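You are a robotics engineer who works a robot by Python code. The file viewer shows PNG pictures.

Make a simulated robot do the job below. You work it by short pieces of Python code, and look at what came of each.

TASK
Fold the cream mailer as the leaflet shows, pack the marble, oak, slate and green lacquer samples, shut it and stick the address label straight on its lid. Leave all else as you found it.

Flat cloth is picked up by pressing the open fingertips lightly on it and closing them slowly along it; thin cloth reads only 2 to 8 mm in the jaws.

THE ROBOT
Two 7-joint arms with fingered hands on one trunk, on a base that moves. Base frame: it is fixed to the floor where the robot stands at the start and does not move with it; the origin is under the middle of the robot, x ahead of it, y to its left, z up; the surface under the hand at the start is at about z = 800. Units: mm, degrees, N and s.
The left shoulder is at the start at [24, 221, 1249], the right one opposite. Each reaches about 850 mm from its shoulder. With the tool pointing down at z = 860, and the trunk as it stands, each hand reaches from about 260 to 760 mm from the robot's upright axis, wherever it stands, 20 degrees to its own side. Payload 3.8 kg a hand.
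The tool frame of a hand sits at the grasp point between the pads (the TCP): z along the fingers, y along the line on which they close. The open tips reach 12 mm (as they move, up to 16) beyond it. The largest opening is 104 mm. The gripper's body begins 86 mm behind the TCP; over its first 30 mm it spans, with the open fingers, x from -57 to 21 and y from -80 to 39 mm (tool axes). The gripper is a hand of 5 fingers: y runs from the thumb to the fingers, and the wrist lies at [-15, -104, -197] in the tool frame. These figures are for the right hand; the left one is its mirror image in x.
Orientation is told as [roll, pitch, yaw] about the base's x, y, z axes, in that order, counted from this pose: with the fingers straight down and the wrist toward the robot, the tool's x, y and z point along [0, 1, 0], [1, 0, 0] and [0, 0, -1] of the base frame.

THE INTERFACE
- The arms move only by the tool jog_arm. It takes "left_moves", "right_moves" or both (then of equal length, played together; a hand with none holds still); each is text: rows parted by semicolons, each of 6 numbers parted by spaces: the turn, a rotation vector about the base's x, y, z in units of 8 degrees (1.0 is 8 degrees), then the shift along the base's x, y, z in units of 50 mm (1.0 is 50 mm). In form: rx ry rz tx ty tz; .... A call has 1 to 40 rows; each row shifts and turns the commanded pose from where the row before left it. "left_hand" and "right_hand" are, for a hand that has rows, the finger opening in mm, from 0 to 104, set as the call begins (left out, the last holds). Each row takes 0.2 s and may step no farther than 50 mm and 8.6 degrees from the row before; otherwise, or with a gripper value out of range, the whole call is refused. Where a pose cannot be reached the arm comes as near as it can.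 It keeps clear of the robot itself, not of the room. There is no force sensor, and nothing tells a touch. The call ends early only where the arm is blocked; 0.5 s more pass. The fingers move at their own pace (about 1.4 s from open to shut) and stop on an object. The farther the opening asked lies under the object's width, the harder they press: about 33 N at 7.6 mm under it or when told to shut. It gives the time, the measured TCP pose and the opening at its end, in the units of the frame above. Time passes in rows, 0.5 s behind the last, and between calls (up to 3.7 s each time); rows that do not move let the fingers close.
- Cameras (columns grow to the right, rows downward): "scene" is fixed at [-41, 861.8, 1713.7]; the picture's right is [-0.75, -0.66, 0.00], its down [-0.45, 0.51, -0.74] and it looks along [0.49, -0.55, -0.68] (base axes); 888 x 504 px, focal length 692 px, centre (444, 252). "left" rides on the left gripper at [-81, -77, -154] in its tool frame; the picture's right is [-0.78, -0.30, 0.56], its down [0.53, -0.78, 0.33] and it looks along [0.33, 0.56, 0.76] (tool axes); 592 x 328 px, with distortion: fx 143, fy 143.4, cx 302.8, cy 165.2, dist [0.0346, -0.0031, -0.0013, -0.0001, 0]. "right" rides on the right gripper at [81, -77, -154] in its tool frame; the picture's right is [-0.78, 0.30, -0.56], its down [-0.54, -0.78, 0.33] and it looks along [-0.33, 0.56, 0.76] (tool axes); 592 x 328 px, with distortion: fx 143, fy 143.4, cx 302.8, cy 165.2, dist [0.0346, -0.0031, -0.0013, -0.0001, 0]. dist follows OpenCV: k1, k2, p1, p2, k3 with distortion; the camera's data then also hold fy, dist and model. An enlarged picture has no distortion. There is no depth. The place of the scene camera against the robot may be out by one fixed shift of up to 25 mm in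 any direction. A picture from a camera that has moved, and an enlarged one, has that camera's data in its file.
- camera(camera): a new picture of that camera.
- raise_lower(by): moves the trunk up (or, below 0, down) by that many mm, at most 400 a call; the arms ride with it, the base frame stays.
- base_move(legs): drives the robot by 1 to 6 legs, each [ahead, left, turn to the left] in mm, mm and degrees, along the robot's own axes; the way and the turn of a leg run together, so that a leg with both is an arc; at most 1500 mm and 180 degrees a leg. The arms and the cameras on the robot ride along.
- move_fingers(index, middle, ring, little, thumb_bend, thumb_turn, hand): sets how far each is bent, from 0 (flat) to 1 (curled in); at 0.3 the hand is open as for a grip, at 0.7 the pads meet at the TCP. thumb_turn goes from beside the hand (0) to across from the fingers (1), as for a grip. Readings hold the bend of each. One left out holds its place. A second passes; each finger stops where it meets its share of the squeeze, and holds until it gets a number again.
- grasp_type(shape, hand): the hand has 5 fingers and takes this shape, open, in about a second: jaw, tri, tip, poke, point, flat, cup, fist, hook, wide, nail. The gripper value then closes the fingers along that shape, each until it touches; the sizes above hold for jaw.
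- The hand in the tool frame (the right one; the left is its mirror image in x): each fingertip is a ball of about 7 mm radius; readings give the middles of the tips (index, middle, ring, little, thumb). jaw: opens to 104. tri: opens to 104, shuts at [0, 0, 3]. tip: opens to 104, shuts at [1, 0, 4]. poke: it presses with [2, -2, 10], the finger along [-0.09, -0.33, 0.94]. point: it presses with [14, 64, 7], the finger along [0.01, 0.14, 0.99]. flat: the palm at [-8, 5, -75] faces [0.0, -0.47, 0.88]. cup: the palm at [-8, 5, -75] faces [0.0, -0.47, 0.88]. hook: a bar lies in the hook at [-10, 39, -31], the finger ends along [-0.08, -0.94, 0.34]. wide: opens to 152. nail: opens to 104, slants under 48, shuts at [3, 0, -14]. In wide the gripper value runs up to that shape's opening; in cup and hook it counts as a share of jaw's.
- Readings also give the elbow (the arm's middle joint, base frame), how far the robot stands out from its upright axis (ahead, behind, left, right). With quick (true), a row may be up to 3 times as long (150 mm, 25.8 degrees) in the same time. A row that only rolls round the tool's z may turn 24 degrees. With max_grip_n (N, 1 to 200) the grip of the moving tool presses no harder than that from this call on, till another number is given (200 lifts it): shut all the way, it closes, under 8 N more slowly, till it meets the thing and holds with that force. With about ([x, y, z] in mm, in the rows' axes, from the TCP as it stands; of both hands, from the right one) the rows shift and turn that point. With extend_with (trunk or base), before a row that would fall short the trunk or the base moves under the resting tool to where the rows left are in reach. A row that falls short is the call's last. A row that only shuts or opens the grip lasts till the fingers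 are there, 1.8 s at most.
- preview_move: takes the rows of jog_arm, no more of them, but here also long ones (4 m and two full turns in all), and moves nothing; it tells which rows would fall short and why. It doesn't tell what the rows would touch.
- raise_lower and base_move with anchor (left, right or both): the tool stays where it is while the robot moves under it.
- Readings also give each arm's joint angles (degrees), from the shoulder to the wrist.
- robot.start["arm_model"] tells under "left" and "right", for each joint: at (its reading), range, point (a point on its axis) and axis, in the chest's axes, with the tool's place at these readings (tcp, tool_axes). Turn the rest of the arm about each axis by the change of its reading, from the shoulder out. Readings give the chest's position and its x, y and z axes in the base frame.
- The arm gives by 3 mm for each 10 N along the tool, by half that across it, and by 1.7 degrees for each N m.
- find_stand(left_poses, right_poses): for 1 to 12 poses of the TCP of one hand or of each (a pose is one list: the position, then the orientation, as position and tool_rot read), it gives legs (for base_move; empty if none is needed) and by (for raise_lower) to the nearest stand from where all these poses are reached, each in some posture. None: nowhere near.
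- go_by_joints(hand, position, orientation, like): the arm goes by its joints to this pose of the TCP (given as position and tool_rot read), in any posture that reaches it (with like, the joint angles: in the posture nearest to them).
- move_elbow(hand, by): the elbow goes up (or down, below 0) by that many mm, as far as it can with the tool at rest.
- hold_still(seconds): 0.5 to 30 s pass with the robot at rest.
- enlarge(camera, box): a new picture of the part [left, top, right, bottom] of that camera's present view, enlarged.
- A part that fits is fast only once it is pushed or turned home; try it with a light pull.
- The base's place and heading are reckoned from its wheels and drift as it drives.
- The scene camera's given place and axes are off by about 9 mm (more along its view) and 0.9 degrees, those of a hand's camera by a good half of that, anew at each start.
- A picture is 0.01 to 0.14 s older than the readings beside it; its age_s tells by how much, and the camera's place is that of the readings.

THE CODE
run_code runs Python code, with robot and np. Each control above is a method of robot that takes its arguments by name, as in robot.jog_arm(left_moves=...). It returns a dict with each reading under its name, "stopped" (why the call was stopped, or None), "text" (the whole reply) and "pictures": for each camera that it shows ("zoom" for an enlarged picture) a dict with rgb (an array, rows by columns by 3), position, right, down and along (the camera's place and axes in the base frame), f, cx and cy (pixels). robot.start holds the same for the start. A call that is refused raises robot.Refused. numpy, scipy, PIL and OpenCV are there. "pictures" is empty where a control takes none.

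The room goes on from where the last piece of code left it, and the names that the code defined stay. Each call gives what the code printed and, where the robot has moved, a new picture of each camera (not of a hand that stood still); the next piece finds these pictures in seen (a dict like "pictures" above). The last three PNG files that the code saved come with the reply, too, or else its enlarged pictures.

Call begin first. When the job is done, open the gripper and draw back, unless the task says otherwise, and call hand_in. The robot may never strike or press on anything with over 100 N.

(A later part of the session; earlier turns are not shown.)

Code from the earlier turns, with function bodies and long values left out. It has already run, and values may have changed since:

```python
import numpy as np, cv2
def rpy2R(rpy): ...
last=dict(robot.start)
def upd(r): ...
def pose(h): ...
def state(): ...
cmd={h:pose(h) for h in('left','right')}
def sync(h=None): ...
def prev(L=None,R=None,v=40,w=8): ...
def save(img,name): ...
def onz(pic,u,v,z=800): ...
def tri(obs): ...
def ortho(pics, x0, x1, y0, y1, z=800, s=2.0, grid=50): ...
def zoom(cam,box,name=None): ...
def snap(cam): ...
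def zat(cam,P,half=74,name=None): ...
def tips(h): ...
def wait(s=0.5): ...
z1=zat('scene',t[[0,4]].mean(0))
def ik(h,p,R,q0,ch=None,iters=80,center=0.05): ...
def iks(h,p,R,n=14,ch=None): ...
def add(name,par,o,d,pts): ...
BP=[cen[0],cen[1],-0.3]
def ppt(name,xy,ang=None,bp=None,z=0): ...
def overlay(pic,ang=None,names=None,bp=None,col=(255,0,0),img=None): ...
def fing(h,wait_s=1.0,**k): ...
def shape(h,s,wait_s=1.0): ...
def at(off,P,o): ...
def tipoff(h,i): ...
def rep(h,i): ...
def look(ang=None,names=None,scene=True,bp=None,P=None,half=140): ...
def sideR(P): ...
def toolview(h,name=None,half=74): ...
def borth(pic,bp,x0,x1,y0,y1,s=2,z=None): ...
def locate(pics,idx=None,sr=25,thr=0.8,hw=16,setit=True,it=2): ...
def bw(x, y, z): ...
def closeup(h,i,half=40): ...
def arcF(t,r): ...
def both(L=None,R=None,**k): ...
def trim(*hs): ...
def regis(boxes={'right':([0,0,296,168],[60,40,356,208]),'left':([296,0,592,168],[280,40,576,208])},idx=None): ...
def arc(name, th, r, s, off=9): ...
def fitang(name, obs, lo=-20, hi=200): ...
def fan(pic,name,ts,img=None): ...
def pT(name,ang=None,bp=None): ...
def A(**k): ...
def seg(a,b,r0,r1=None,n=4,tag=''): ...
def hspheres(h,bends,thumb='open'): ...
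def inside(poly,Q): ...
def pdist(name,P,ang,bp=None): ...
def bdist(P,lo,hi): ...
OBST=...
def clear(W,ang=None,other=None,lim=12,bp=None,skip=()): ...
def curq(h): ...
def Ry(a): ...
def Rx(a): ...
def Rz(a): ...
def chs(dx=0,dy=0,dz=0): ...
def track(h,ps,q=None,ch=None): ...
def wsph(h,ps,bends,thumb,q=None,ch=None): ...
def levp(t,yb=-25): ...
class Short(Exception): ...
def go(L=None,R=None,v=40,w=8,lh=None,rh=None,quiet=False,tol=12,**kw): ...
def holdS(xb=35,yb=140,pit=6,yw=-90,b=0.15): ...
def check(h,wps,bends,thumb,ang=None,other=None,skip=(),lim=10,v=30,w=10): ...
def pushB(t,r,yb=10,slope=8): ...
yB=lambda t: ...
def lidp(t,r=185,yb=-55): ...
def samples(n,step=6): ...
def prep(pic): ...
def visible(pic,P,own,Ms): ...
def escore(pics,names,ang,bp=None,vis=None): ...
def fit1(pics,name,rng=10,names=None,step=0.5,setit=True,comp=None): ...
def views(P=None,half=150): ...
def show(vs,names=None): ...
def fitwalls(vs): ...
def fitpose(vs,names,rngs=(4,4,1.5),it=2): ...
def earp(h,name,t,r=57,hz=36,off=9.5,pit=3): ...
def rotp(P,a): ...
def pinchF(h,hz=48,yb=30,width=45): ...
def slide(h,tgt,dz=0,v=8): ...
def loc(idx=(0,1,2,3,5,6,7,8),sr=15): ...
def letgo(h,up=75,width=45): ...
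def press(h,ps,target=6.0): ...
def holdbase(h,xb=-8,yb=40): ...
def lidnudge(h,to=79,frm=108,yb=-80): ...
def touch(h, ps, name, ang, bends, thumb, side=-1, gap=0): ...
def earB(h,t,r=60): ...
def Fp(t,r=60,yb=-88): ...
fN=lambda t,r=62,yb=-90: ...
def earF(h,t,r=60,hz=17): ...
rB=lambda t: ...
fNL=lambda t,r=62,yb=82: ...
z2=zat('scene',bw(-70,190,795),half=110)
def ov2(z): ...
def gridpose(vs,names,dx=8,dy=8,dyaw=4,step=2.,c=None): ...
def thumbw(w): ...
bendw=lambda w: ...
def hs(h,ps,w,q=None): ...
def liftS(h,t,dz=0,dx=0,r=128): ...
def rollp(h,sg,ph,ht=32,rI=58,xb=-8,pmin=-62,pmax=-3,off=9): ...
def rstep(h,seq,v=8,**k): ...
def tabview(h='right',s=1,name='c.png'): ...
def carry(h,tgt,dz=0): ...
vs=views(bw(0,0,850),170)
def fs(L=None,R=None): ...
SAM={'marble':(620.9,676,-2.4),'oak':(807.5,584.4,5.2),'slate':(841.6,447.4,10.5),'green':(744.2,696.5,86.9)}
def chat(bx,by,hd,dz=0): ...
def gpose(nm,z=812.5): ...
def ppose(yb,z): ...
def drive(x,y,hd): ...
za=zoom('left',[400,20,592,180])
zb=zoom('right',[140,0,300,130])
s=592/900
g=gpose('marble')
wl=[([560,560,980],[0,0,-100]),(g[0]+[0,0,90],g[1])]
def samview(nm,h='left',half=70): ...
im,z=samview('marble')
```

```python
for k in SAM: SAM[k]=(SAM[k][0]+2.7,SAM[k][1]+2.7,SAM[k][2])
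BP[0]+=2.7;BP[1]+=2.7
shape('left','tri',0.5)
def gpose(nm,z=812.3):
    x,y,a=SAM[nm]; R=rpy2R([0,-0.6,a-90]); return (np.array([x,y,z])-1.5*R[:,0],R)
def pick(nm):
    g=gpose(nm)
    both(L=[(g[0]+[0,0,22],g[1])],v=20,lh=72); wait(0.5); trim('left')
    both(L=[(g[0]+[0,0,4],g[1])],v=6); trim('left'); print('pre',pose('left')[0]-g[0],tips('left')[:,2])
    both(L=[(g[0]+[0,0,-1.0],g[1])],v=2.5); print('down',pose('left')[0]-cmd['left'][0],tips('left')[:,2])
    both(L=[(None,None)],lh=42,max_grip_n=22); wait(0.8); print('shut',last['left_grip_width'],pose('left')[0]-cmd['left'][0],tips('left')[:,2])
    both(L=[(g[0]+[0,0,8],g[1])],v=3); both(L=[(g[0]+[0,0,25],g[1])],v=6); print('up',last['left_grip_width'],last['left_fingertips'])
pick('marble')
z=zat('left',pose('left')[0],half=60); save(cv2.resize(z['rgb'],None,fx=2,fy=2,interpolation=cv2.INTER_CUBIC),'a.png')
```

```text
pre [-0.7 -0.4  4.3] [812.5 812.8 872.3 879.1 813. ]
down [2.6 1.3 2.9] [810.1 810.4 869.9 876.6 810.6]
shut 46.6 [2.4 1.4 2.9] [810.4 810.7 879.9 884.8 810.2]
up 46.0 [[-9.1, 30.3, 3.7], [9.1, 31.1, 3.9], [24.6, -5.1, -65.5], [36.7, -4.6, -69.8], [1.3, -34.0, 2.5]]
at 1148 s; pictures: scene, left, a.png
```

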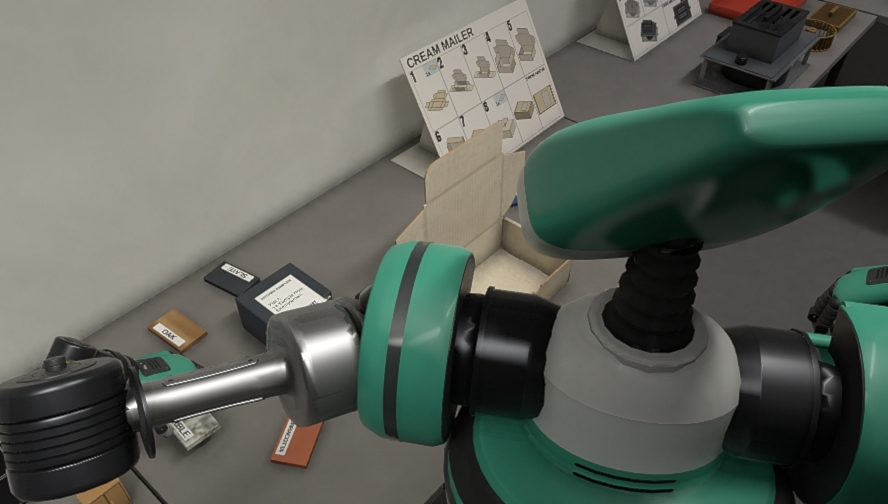

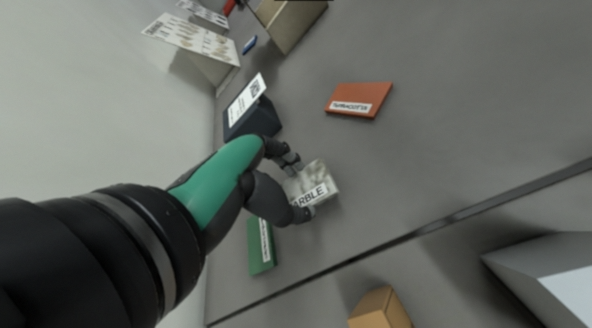

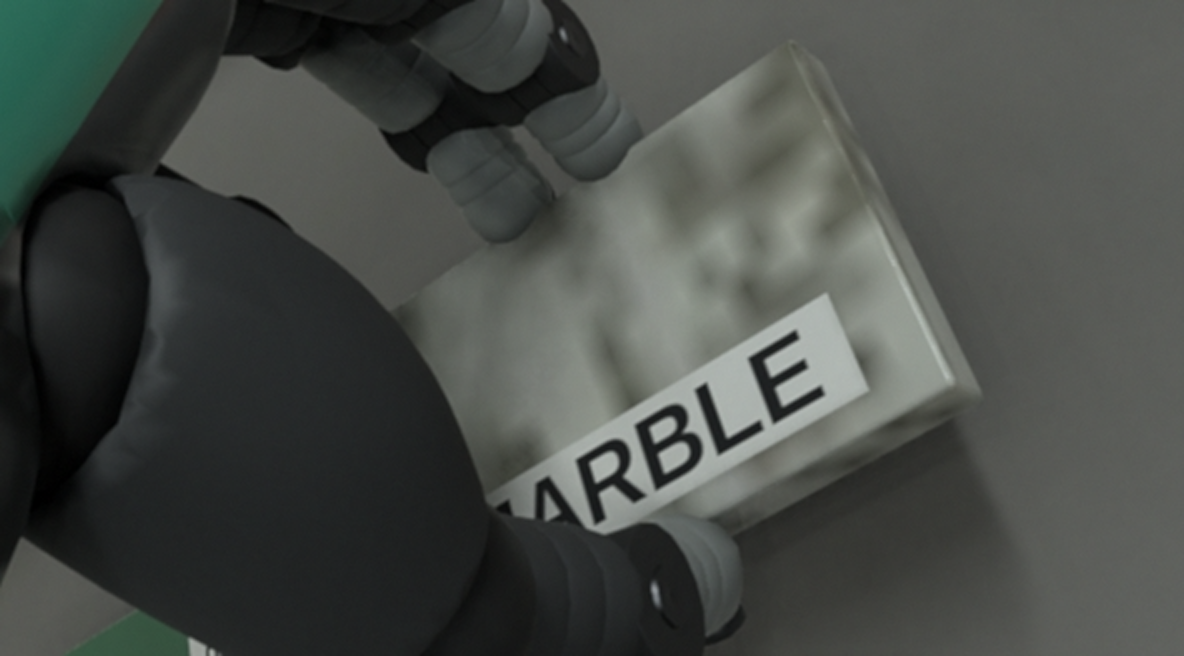

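```python
p,R=pose('left')
for zt in (-3,-5,-8):
    c=[onz(z,u/2,v/2,p[2]+zt) for u,v in ((790,42),(945,378))]; print(zt,[(x-p)@R for x in c],np.linalg.norm(c[0]-c[1]))
def tpose(yb,z): return (bw(-6,yb,z),rpy2R([0,-0.6,-90+BP[2]]))
wl=[(p+[0,0,50],None),([570,570,920],[0,0,-92]),([500,420,920],[0,0,-90]),([452,330,918],[0,0,-90]),tpose(44,915)]
check('left',wl,bendw(50),thumbw(50),lim=20); prev(L=wl)
both(L=wl,v=18); trim('left'); print(last['left_grip_width'],last['left_fingertips'])
z1=zat('left',bw(0,0,840),half=140); z2=zat('right',bw(0,0,860),half=70); vs=[z1,z2,zat('scene',bw(0,0,860),half=120)]
print(BP); gridpose(vs[:2],['SL','SR','base','F','lid','DR'],dx=6,dy=6,dyaw=2.1); show(vs)
```

```text
-3 [array([-40.7,  24.4,   3. ]), array([-40.2, -27.8,   2.5])] 52.123407615871656
-5 [array([-40.2,  25.7,   5. ]), array([-39.6, -27. ,   4.6])] 52.790084829827705
-8 [array([-39.4,  27.8,   8. ]), array([-38.8, -25.9,   7.6])] 53.79010065076145
   11 / 22 [511.7 445.  920. ]  IK e=0 m=3 [ 28.1 136.3 -66.  141.1  -4.8  11.8  87.6]
   12 / 22 [500. 420. 920.]  IK e=0 m=1 [ 22.9 135.  -58.6 142.8  -2.8   6.9  90.5]
   13 / 22 [488.  397.5 919.5]  IK e=1 m=0 [ 17.2 134.  -51.  144.    1.2   2.6  90.9]
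   14 / 22 [476. 375. 919.]  IK e=10 m=0 [ 11.2 133.1 -42.8 144.    7.6  -1.6  89.1]
   15 / 22 [464.  352.5 918.5]  IK e=13 m=0 [  5.4 132.  -34.2 144.   16.2  -5.8  84.9]
   16 / 22 [452. 330. 918.]  IK e=9 m=0 [ -0.2 130.  -25.5 144.   26.6 -10.3  78.2]
   17 / 22 [451.8 303.4 917.4]  IK e=0 m=2 [ -6.8 127.5 -16.1 141.6  37.8 -13.3  69.6]
left hand would fall short: row 4 (row 4: joint 4 at its end (1 is at the shoulder); short by 57.0 mm and 0.0 degrees; another posture of the arm reaches the last pose; with extend_with the robot looks for a place from which the rows are in reach)
left fingertips at the last pose, as now bent (base frame): [[443.0, 168.0, 912.0], [461.0, 166.0, 912.0], [477.0, 203.0, 981.0], [489.0, 202.0, 986.0], [453.0, 231.0, 913.0]]
Traceback (most recent call last):
  File "code156", line 7, in <module>
    both(L=wl,v=18); trim('left'); print(last['left_grip_width'],last['left_fingertips'])
    ~~~~^^^^^^^^^^^
  File "code32", line 2, in both
    def both(L=None,R=None,**k): return go(L=L,R=R,quiet=True,**k)
                                        ~~^^^^^^^^^^^^^^^^^^^^^^^^
  File "code45", line 14, in go
    if not pv.startswith('every row') and 'extend_with' not in kw: raise Short('preview: '+pv[:500])
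                                                                   ^^^^^^^^^^^^^^^^^^^^^^^^^^^^^^^^^
Short: preview: left hand would fall short: row 23 (row 23: joint 4 at its end (1 is at the shoulder); short by 8.0 mm and 0.0 degrees; another posture of the arm reaches the last pose; with extend_with the robot looks for a place from which the rows are in reach)
left fingertips at the last pose, as now bent (base frame): [[443.0, 167.0, 912.0], [461.0, 166.0, 912.0], [477.0, 203.0, 981.0], [489.0, 202.0, 986.0], [453.0, 231.0, 913.0]]
at 1148 s; pictures: scene
```

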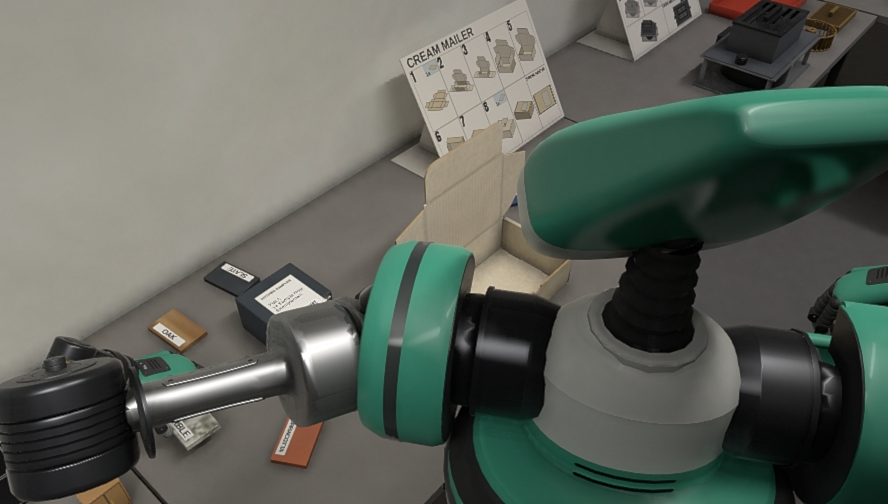

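```python
via=[([565,570,905],[0,0,-100]),([505,430,903],[0,0,-120]),([458,345,905],[0,0,-115]),([452,280,906],[0,0,-98])]
wl=[(p+[-10,-10,40],None)]+via+[tpose(44,906)]
check('left',wl,bendw(50),thumbw(50),lim=15); prev(L=wl)
both(L=wl,v=18,w=4); trim('left'); print(last['left_grip_width'],last['left_fingertips'])
z1=zat('left',bw(0,0,840),half=140); z2=zat('right',bw(0,0,860),half=70); vs=[z1,z2,zat('scene',bw(0,0,860),half=120)]
print(BP); gridpose(vs[:2],['SL','SR','base','F','lid','DR'],dx=6,dy=6,dyaw=2.1); show(vs)
```

```text
17 / 22 [454.  301.7 905.7] SL:midT 14, PL:midT 14
   20 / 22 [451.2 224.8 906. ] PL:thbT 14, IL:thbT 14
every row is in reach
left fingertips at the last pose, as now bent (base frame): [[443.0, 168.0, 903.0], [461.0, 166.0, 903.0], [477.0, 203.0, 972.0], [489.0, 202.0, 977.0], [453.0, 231.0, 904.0]]
46.4 [[-9.1, 30.3, 3.7], [9.0, 30.1, 4.4], [24.6, -5.1, -65.5], [36.7, -4.6, -69.8], [0.0, -34.1, 3.4]]
[np.float64(456.7), np.float64(153.2), np.float64(-0.19999999999999907)]
[(np.float64(61.5), [456.7, 151.2, -0.9]), (np.float64(60.7), [454.7, 149.2, 0.5]), (np.float64(60.7), [456.7, 147.2, 0.5])]
pose [456.3 150.4  -0.6]
at 1158 s; pictures: scene, left, a.png, b.png
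```

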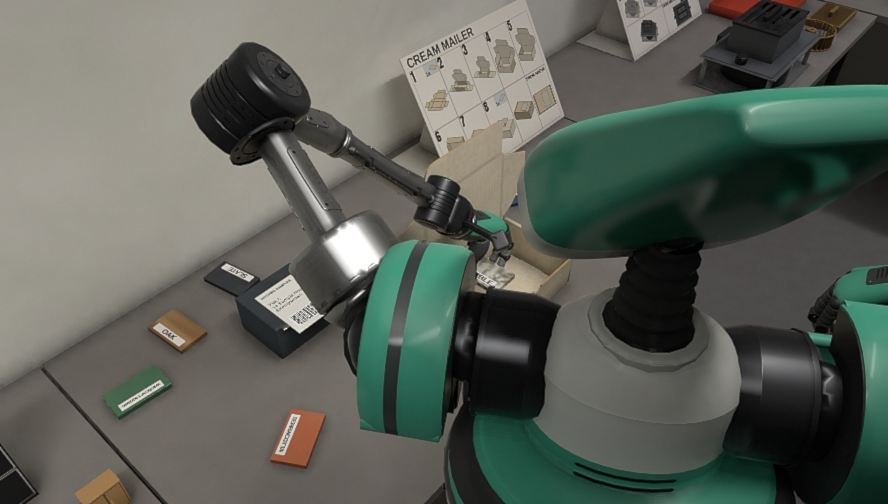

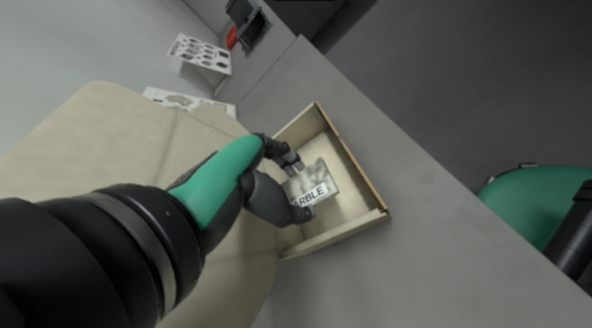

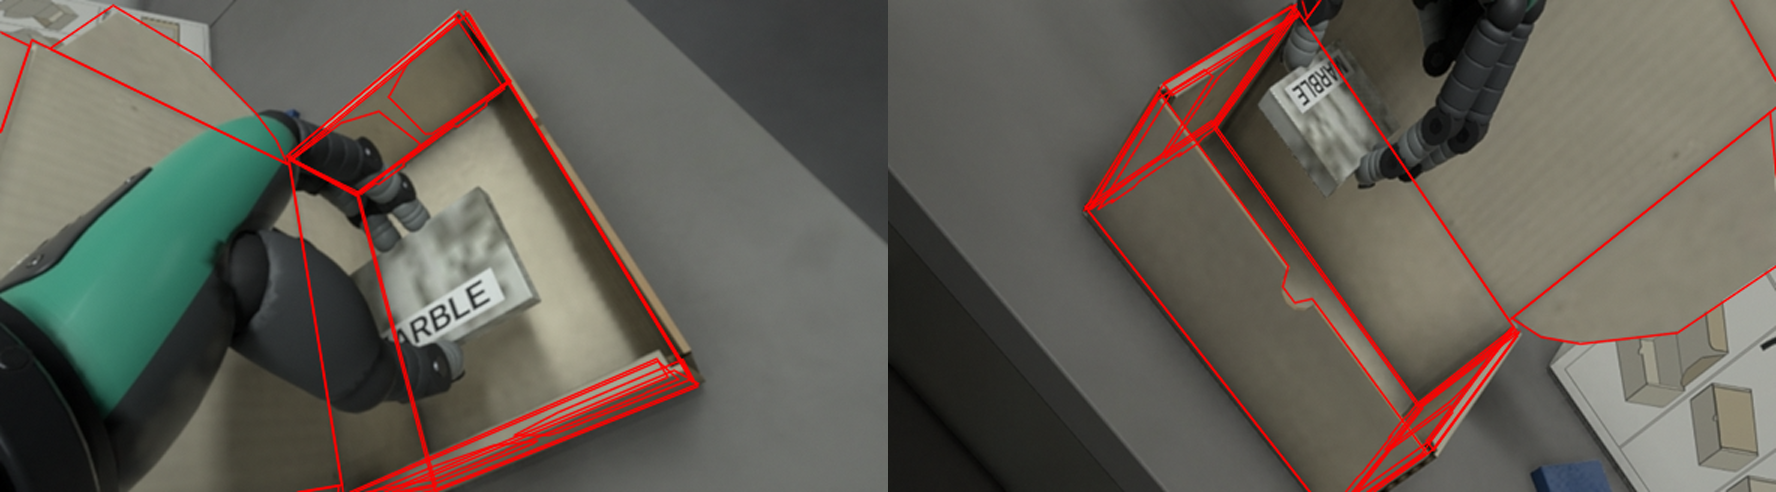

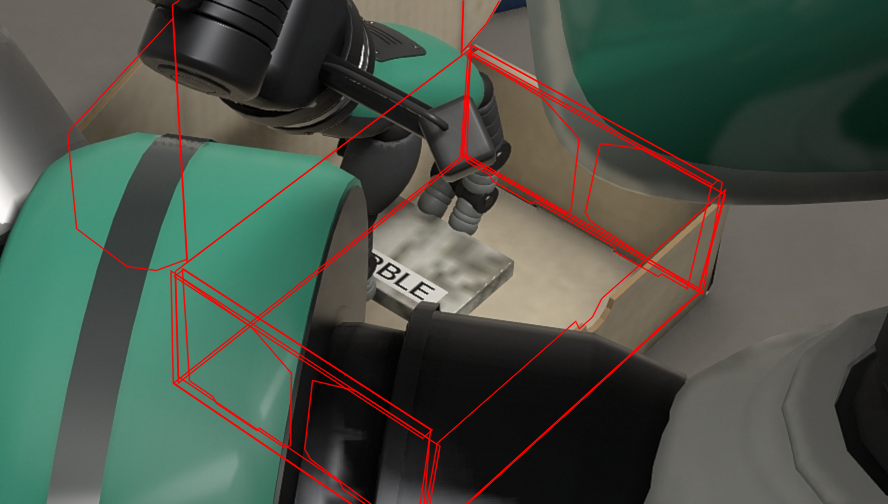

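```python
def place(yb,zc):
    both(L=[tpose(yb,zc+25)],v=12); trim('left')
    both(L=[tpose(yb,zc+4)],v=5); trim('left'); z=zc+4
    for i in range(6):
        z-=1.5 if i else 3; both(L=[tpose(yb,z)],v=1.5); e=(pose('left')[0]-cmd['left'][0])[2]; print(round(z,1),round(e,1),last['left_grip_width'])
        if e>1.6 and z<zc+1.5: break
        if z<zc-2.4: break
    both(L=[(None,None)],lh=62); wait(0.6)
    both(L=[tpose(yb,z+12)],v=4); both(L=[tpose(yb,906)],v=18)
place(44,816.5)
z1=zat('left',bw(0,0,820),half=100); save(cv2.resize(z1['rgb'],None,fx=2,fy=2,interpolation=cv2.INTER_CUBIC),'a.png')
```

```text
817.5 0.3 46.2
816.0 0.8 46.2
814.5 1.8 46.2
at 1168 s; pictures: scene, left, a.png
```

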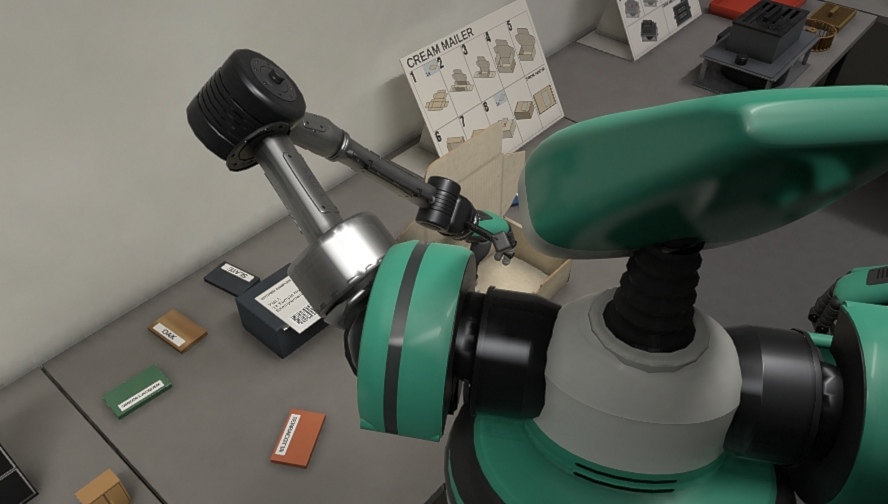

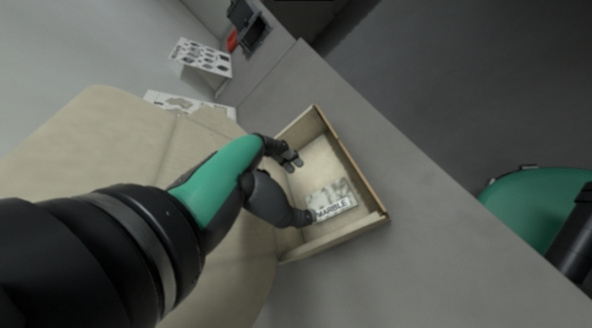

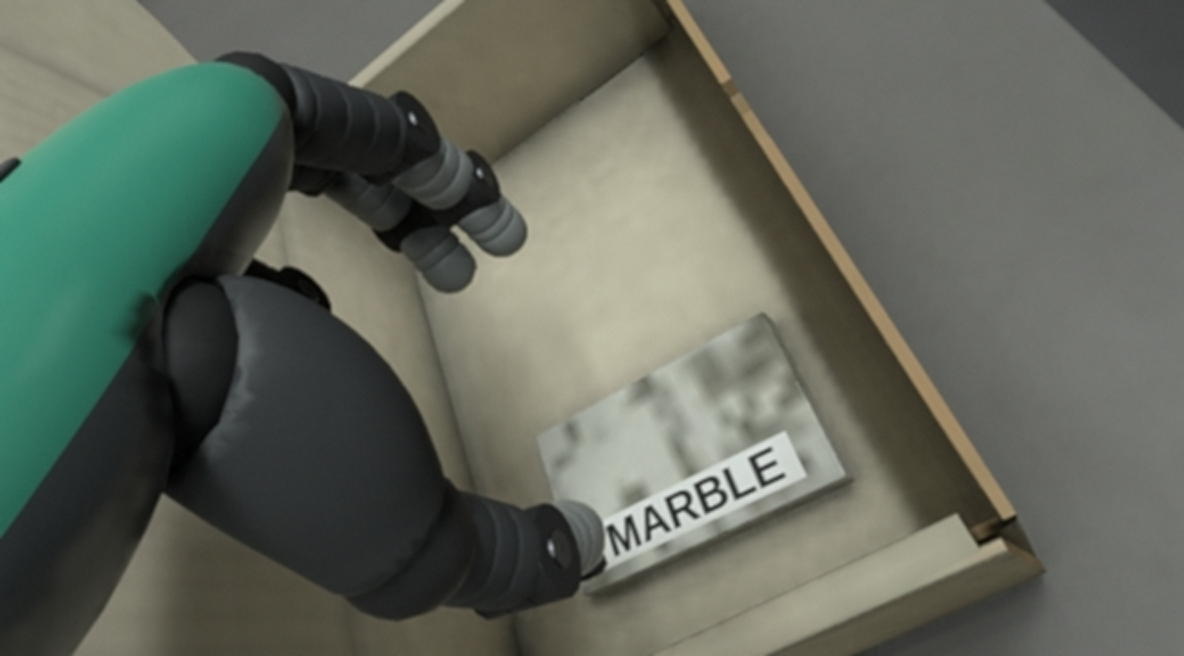

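```python
OBST['disp']=([597,385,800],[748,506,876])
def hover(nm,dz=90):
    g=gpose(nm); wl=via[::-1]+[(g[0]+[0,0,dz],g[1])]
    check('left',wl,bendw(72),thumbw(72),lim=12); both(L=wl,v=28,w=6,lh=72); trim('left')
    im,z=samview(nm); save(im,'a.png'); state()
hover('oak')
```

```text
left [809.3, 587.7, 902.4] [0.0, -1.0, -84.5] w 73.1 tri J [-8.5, 111.8, -53.5, 61.8, 20.1, 59.6, 68.3] el [537.3, 678.2, 1270.1]
right [-65.2, 70.6, 999.6] [-0.2, 10.3, 10.6] w 33.0 jaw J [122.5, 108.5, -108.9, 133.3, -73.0, 81.1, 136.3] el [-381.2, 246.2, 1153.1]
t 1174.4 base [62.6, 488.9, -59.7] chest [63.3, 491.3, 1194.6] stopped None
at 1174 s; pictures: scene, left, a.png
```

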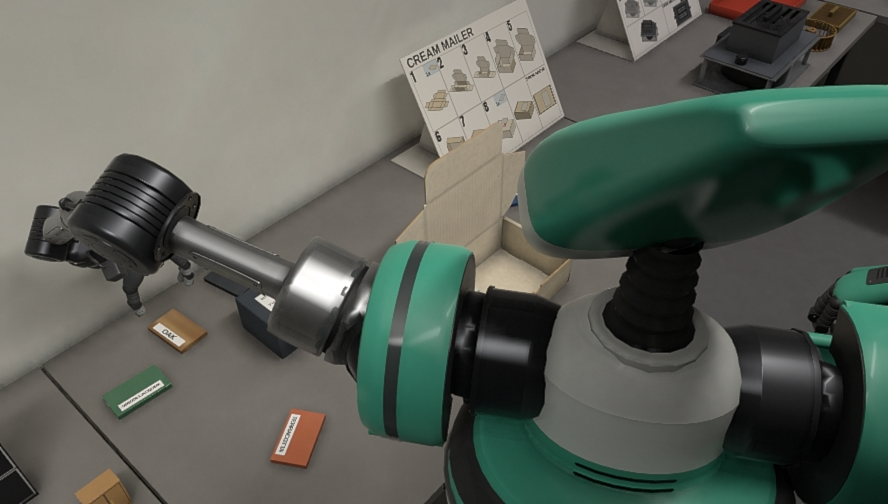

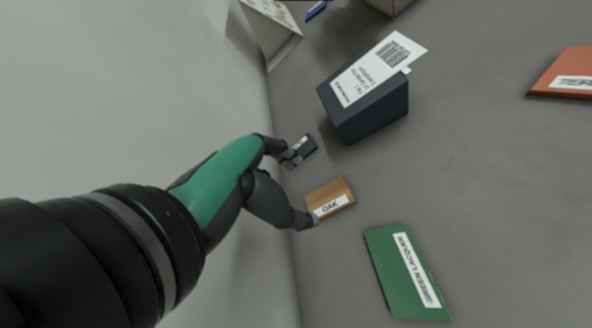

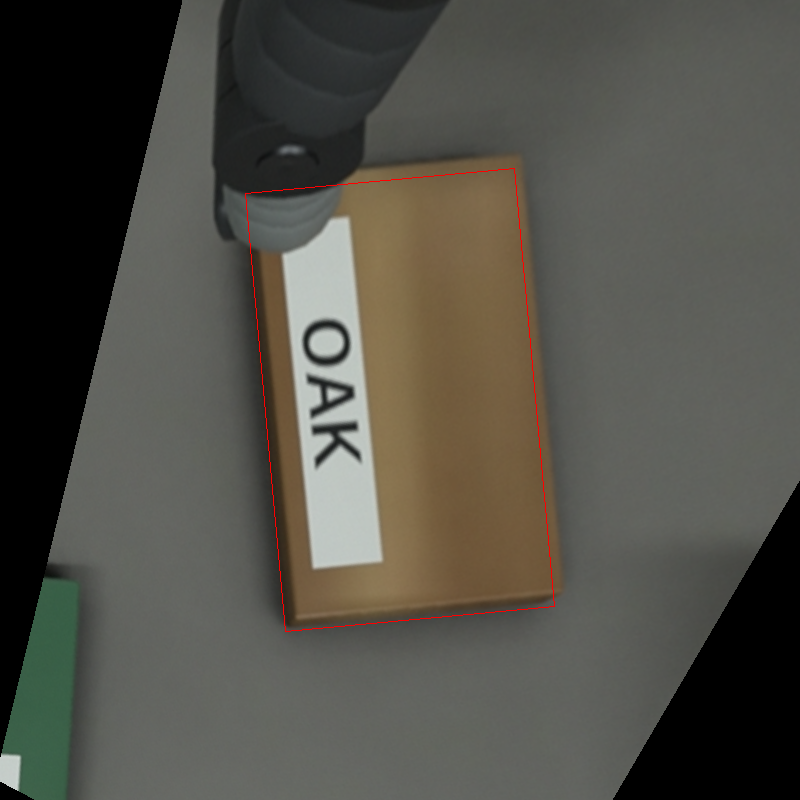

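```python
SAM['oak']=(SAM['oak'][0]+1.5,SAM['oak'][1]-1.2,5.3)
def pick(nm):
    g=gpose(nm)
    both(L=[(g[0]+[0,0,22],g[1])],v=20,lh=72); wait(0.5); trim('left')
    both(L=[(g[0]+[0,0,7],g[1])],v=6); trim('left'); print('pre',pose('left')[0]-g[0],tips('left')[:,2])
    for dz in (3,1,-0.5,-2):
        both(L=[(g[0]+[0,0,dz],g[1])],v=2.5); e=pose('left')[0]-cmd['left'][0]; print('down',dz,e,tips('left')[[0,1,4],2])
        if e[2]>1.9 and dz<=1: break
    both(L=[(None,None)],lh=42,max_grip_n=22); wait(0.8); print('shut',last['left_grip_width'],pose('left')[0]-cmd['left'][0],tips('left')[:,2]); ZG[nm]=pose('left')[0][2]
    both(L=[(g[0]+[0,0,8],g[1])],v=3); both(L=[(g[0]+[0,0,25],g[1])],v=6); print('up',last['left_grip_width'],last['left_fingertips'])
    z=zat('left',pose('left')[0],half=60); save(cv2.resize(z['rgb'],None,fx=2,fy=2,interpolation=cv2.INTER_CUBIC),'a.png')
ZG={}
pick('oak')
```

```text
pre [ 1.  -1.2  8.1] [816.7 816.9 876.8 881.8 816.5]
down 3 [ 0.9 -2.9  3.1] [814.7 814.9 814.5]
down 1 [ 0.9 -2.5  1.8] [811.4 811.6 811.2]
down -0.5 [ 1.4 -1.6  0.4] [808.5 808.7 808.3]
down -2 [ 1.6 -1.9  1.5] [808.1 808.3 807.9]
shut 44.7 [ 0.8 -1.3  2.1] [808.5 808.6 874.1 879.7 809.4]
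up 46.0 [[-9.1, 28.0, 4.2], [9.7, 28.9, 4.0], [24.5, -4.5, -65.7], [36.9, -4.9, -70.3], [0.8, -35.5, 3.0]]
at 1184 s; pictures: scene, left, a.png
```

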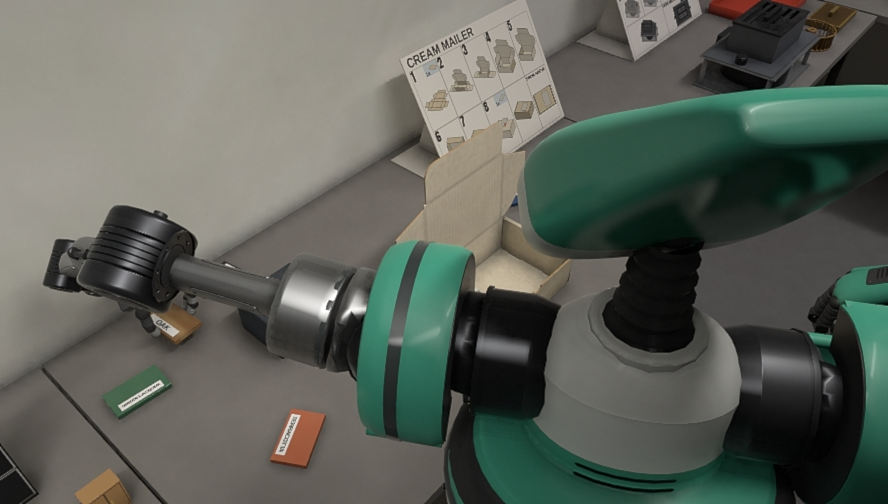

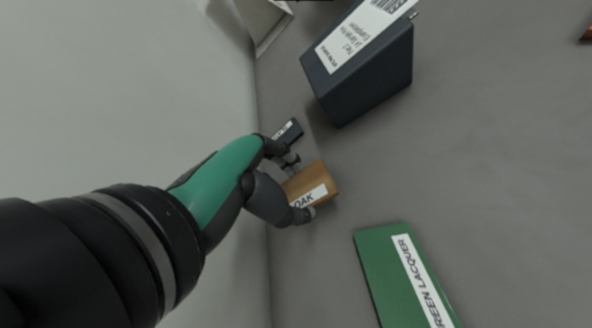

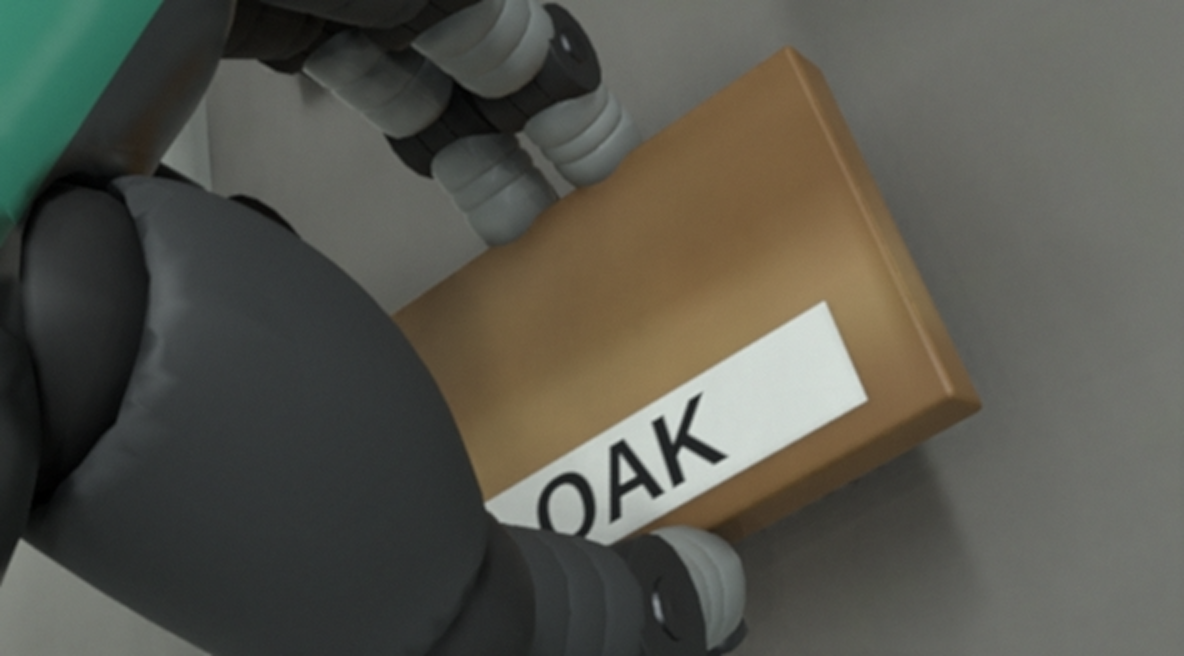

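```python
def deliver(yb,zc,up=None):
    p,R=cmd['left']; wl=(up or [(p+[0,0,65],None)])+via+[tpose(yb,906)]
    check('left',wl,bendw(50),thumbw(50),lim=12); both(L=wl,v=18,w=4); print(last['left_grip_width'])
    place(yb,zc)
    z1=zat('left',bw(0,0,820),half=100); save(cv2.resize(z1['rgb'],None,fx=2,fy=2,interpolation=cv2.INTER_CUBIC),'b.png')
deliver(43,826)
g=gpose('slate'); print(clear(hs('left',g,72,ik('left',*g,curq('left'))[0]),lim=30))
wl=via[::-1][:3]+[([640,450,935],[0,0,-95]),(g[0]+[-15,0,110],g[1])]
check('left',wl,bendw(72),thumbw(72),lim=20); prev(L=wl+[g])
```

```text
45.9
827 -0.2 45.3
825.5 -0.6 45.8
824.0 -0.4 45.8
822.5 2.1 46.0
table:thbT -1, wall:palm 14
   0 / 22 [451.2 222.3 906. ] SL:thbT 15, PL:thbT 15, IL:thbT 16
   3 / 22 [454.  301.7 905.7] SL:midT 15, PL:midT 14, IL:midT 14
   4 / 22 [456.  323.3 905.3] SL:midT 19, PL:midT 19
every row is in reach
left fingertips at the last pose, as now bent (base frame): [[841.0, 412.0, 808.0], [858.0, 415.0, 808.0], [866.0, 463.0, 867.0], [877.0, 467.0, 874.0], [836.0, 489.0, 808.0]]
at 1205 s; pictures: scene, left, b.png
```

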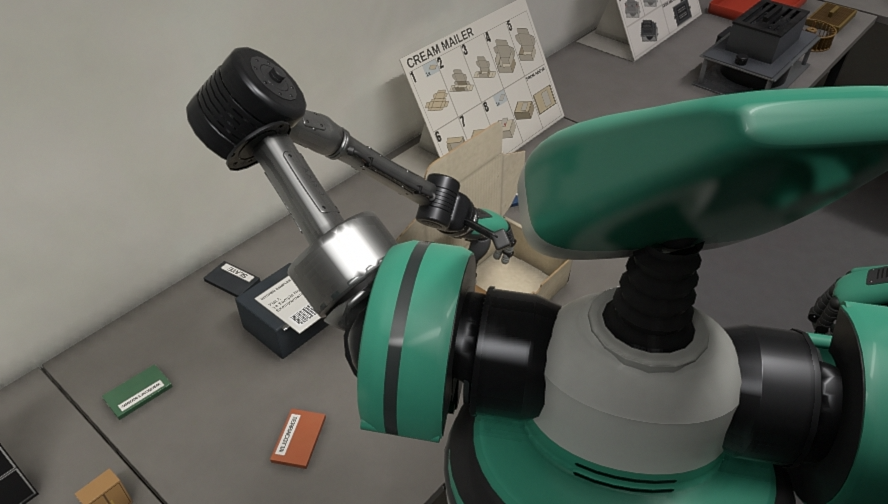

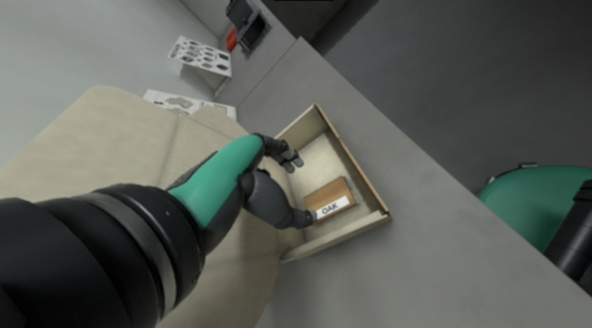

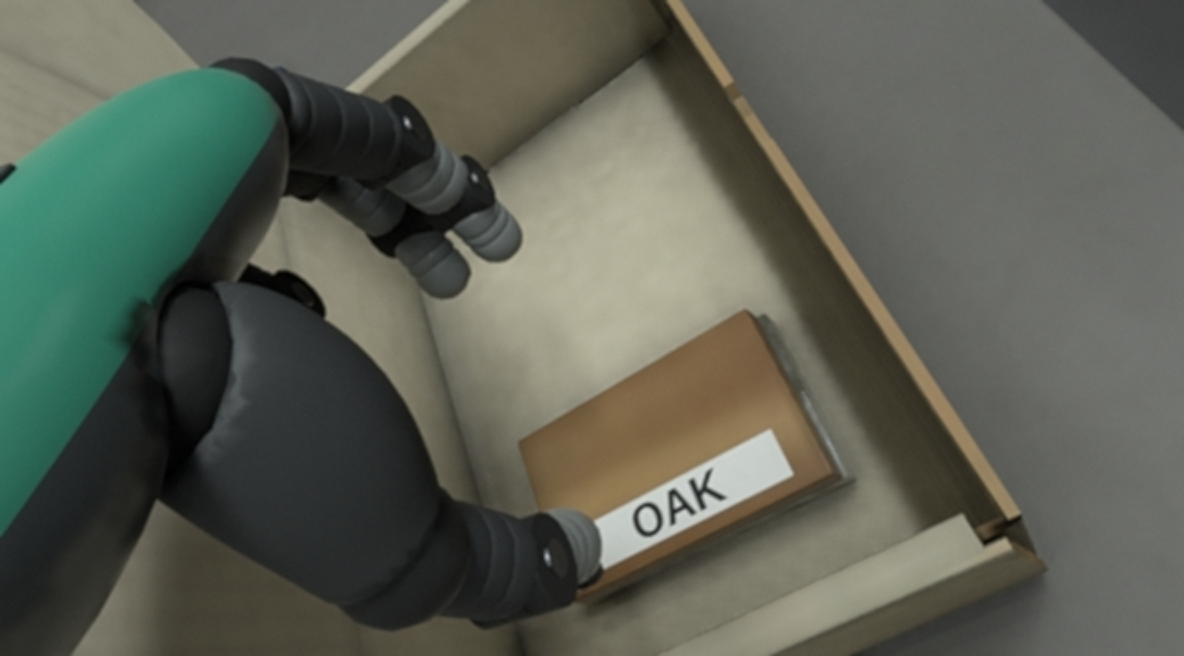

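```python
both(L=wl,v=28,w=6,lh=72); trim('left')
x,y,a=SAM['slate']; z=zat('left',np.array([x,y,810.]),half=90)
im,_=samview('slate'); save(im,'a.png'); save(ortho([z],720,950,330,600,z=800.5,s=3,grid=50),'b.png'); state()
```

```text
left [828.1, 449.7, 922.5] [0.0, -0.7, -79.6] w 70.6 tri J [-31.0, 122.4, -29.6, 65.2, 27.0, 49.0, 80.8] el [547.8, 606.6, 1294.4]
right [-65.9, 71.2, 999.5] [-0.1, 10.3, 10.5] w 33.0 jaw J [122.5, 108.5, -108.8, 133.4, -73.0, 81.2, 136.3] el [-381.6, 245.9, 1151.9]
t 1210.9 base [62.6, 488.9, -59.7] chest [63.4, 489.9, 1194.2] stopped None
at 1211 s; pictures: scene, left, a.png, b.png
```

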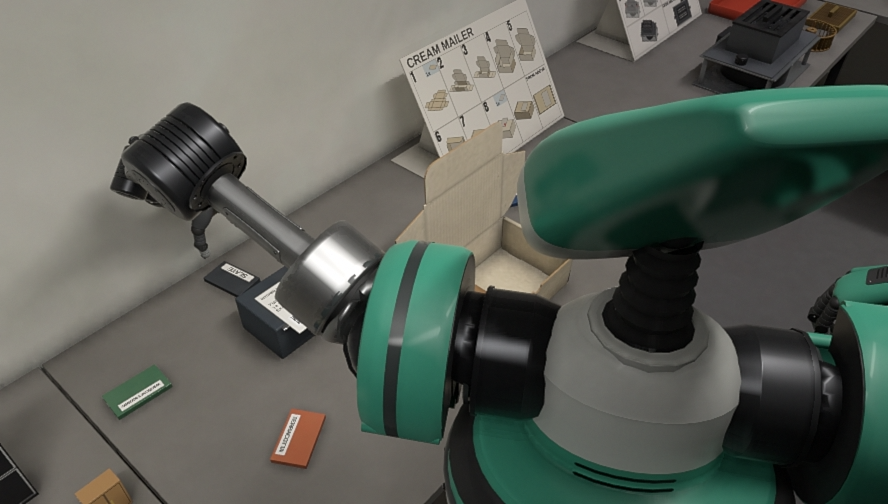

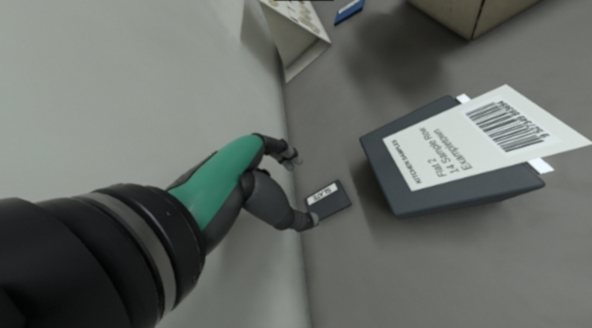

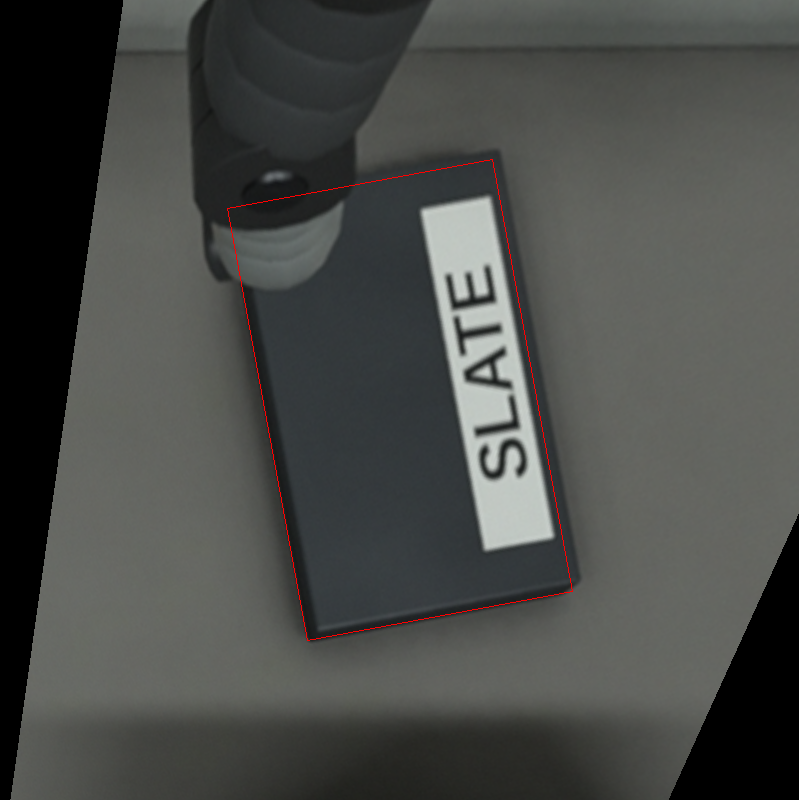

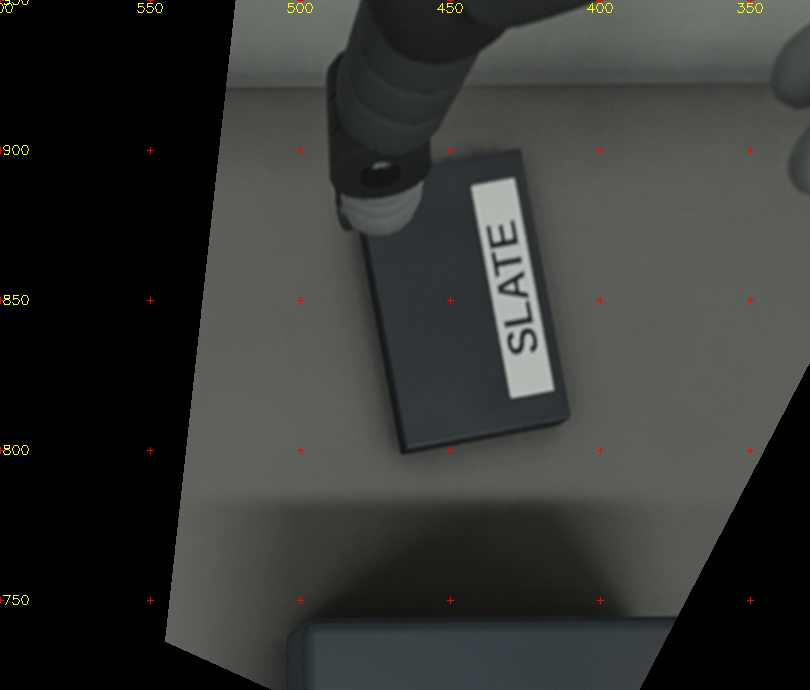

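```python
SAM['slate']=(SAM['slate'][0]+1.0,SAM['slate'][1]-1.5,10.5)
g=gpose('slate'); both(L=[(g[0]+[0,0,70],g[1])],v=15)
pick('slate')
```

```text
Traceback (most recent call last):
  File "code163", line 3, in <module>
    pick('slate')
    ~~~~^^^^^^^^^
  File "code160", line 5, in pick
    both(L=[(g[0]+[0,0,7],g[1])],v=6); trim('left'); print('pre',pose('left')[0]-g[0],tips('left')[:,2])
    ~~~~^^^^^^^^^^^^^^^^^^^^^^^^^^^^^
  File "code32", line 2, in both
    def both(L=None,R=None,**k): return go(L=L,R=R,quiet=True,**k)
                                        ~~^^^^^^^^^^^^^^^^^^^^^^^^
  File "code45", line 14, in go
    if not pv.startswith('every row') and 'extend_with' not in kw: raise Short('preview: '+pv[:500])
                                                                   ^^^^^^^^^^^^^^^^^^^^^^^^^^^^^^^^^
Short: preview: left hand would fall short: row 3 (row 3: joint 1 at its end (1 is at the shoulder); short by 4.0 mm and 0.0 degrees; another posture of the arm reaches the last pose; with extend_with the robot looks for a place from which the rows are in reach)
left fingertips at the last pose, as now bent (base frame): [[844.0, 403.0, 816.0], [861.0, 407.0, 816.0], [867.0, 459.0, 875.0], [879.0, 463.0, 882.0], [836.0, 490.0, 816.0]]
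at 1214 s; pictures: scene, left
```

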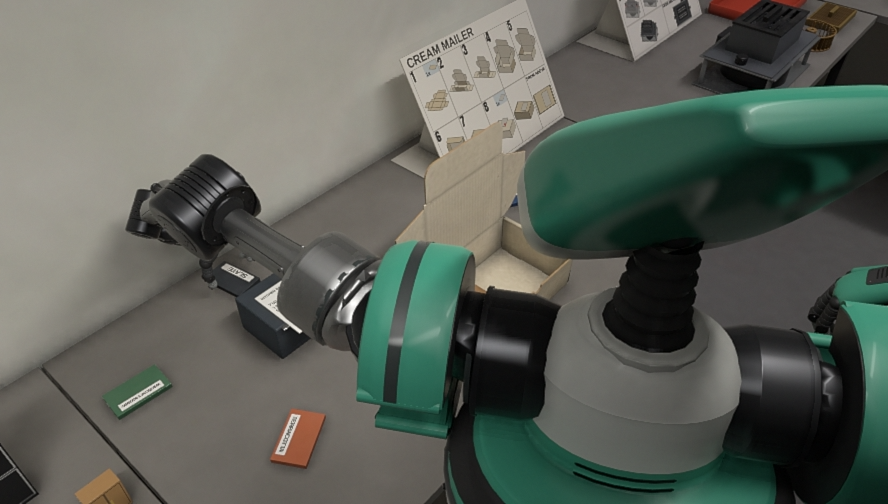

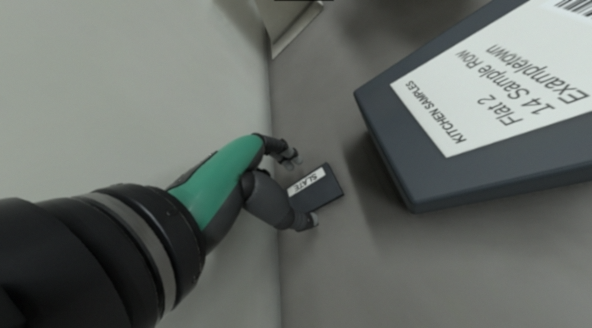

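```python
state()
for q,m,el in iks('left',*gpose('slate'),n=25): print(np.round(q),round(m),np.round(el))
p,R=cmd['left']; both(L=[(p+[0,0,25],None)],v=10)
r=upd(robot.move_elbow(hand='left',by=-70)); print(r['stopped'],r['text'][:80]); sync('left'); state()
g=gpose('slate'); prev(L=[(g[0]+[0,0,22],g[1]),(g[0]+[0,0,-3],g[1])])
```

```text
left [843.7, 447.6, 835.9] [0.0, -0.7, -79.6] w 70.6 tri J [-62.8, 116.5, -4.3, 49.4, 29.9, 49.7, 77.3] el [563.4, 591.6, 1209.0]
right [-66.0, 71.1, 999.5] [-0.1, 10.3, 10.5] w 33.0 jaw J [122.5, 108.5, -108.8, 133.4, -73.0, 81.2, 136.3] el [-381.6, 245.9, 1151.9]
t 1214.0 base [62.6, 488.9, -59.7] chest [63.2, 489.9, 1194.2] stopped None
[ 56.  78. -78.  46. -34.  50. 101.] 44 [ 551.  648. 1139.]
[ 21.  56.  13.  46.  81. -71. -69.] 44 [ 522.  633. 1047.]
[ 36.  39.  49.  46.  35. -86. -79.] 29 [ 510.  559. 1016.]
[ 84.  34. 119.  46. 120.  79.  68.] 28 [ 545.  472. 1130.]
[ 50.  32.  69.  46.   6. -90. -90.] 25 [ 514.  512. 1031.]
None time_s: 1216.7
left_position: [843.7, 448.6, 860.2]
left_tool_rot: [0.1, -0.5, -
left [843.7, 448.6, 860.2] [0.1, -0.5, -79.3] w 70.6 tri J [-49.0, 99.7, 18.1, 55.5, -20.1, 48.2, 100.6] el [555.5, 657.5, 1191.7]
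right [-65.9, 71.2, 999.8] [-0.2, 10.3, 10.5] w 33.0 jaw J [116.6, 108.2, -100.8, 133.7, -70.3, 81.0, 136.4] el [-382.1, 244.5, 1151.9]
t 1216.7 base [62.6, 488.9, -59.7] chest [64.8, 488.3, 1184.6] stopped None
every row is in reach
left fingertips at the last pose, as now bent (base frame): [[843.0, 403.0, 805.0], [861.0, 406.0, 805.0], [868.0, 459.0, 864.0], [879.0, 463.0, 871.0], [837.0, 490.0, 805.0]]
at 1217 s; pictures: scene, left
```

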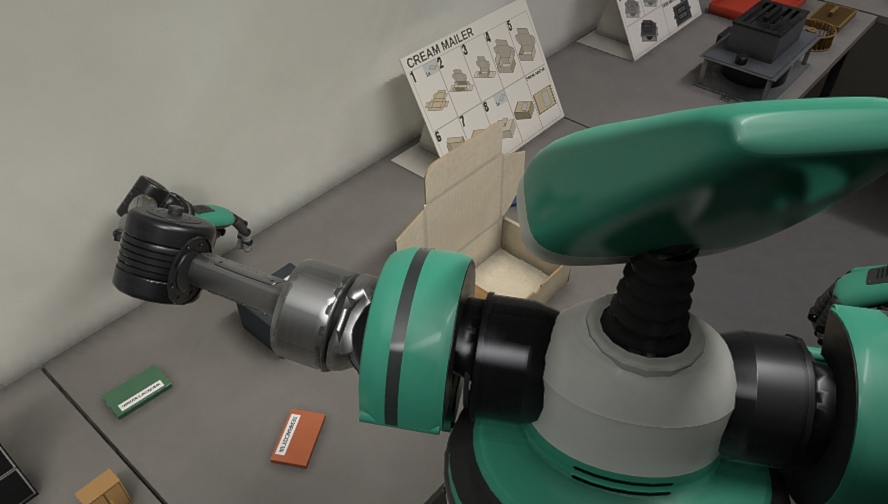

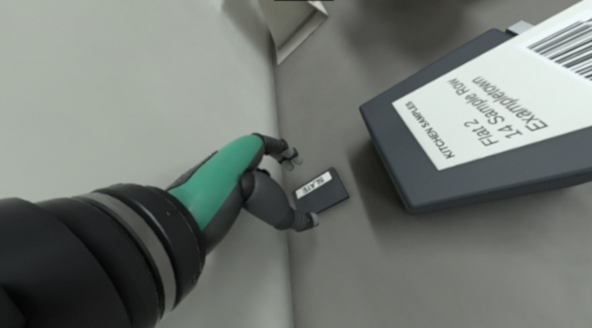

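```python
pick('slate'); state()
p,R=cmd['left']
wl=[(p+[-10,0,85],None),([640,450,922],[0,0,-95])]+via[1:]+[tpose(-44,906)]
check('left',wl,bendw(50),thumbw(50),lim=12); prev(L=wl)
```

```text
pre [ 1.9 -0.9  6.4] [814.7 815.7 873.6 880.8 815.7]
down 3 [ 2.7 -0.8 -0.8] [810.5 811.5 811.5]
down 1 [ 3.1 -1.7 -0.5] [808.7 809.8 809.8]
down -0.5 [ 1.8 -0.4 -0.4] [807.3 808.4 808.4]
down -2 [3.1 0.1 0.2] [806.5 807.2 807.5]
shut 46.3 [ 3.3 -0.   0.7] [807.4 806.7 876.  882.1 808. ]
up 46.6 [[-7.9, 31.6, 3.9], [9.0, 31.9, 4.7], [25.3, -4.0, -64.3], [37.6, -4.9, -71.0], [-0.2, -32.3, 2.7]]
left [846.3, 448.1, 837.9] [-0.2, -0.7, -79.4] w 46.6 tri J [-56.7, 114.3, -4.5, 51.0, 23.1, 49.1, 80.5] el [565.0, 600.2, 1206.9]
right [-66.0, 71.2, 999.5] [-0.1, 10.3, 10.5] w 33.0 jaw J [118.1, 108.2, -102.1, 133.7, -70.5, 81.4, 136.5] el [-380.9, 247.4, 1148.0]
t 1227.9 base [62.6, 488.9, -59.7] chest [65.5, 487.2, 1183.4] stopped None
every row is in reach
left fingertips at the last pose, as now bent (base frame): [[443.0, 74.0, 902.0], [460.0, 73.0, 902.0], [477.0, 110.0, 970.0], [489.0, 111.0, 976.0], [452.0, 137.0, 902.0]]
at 1228 s; pictures: scene, left, a.png
```

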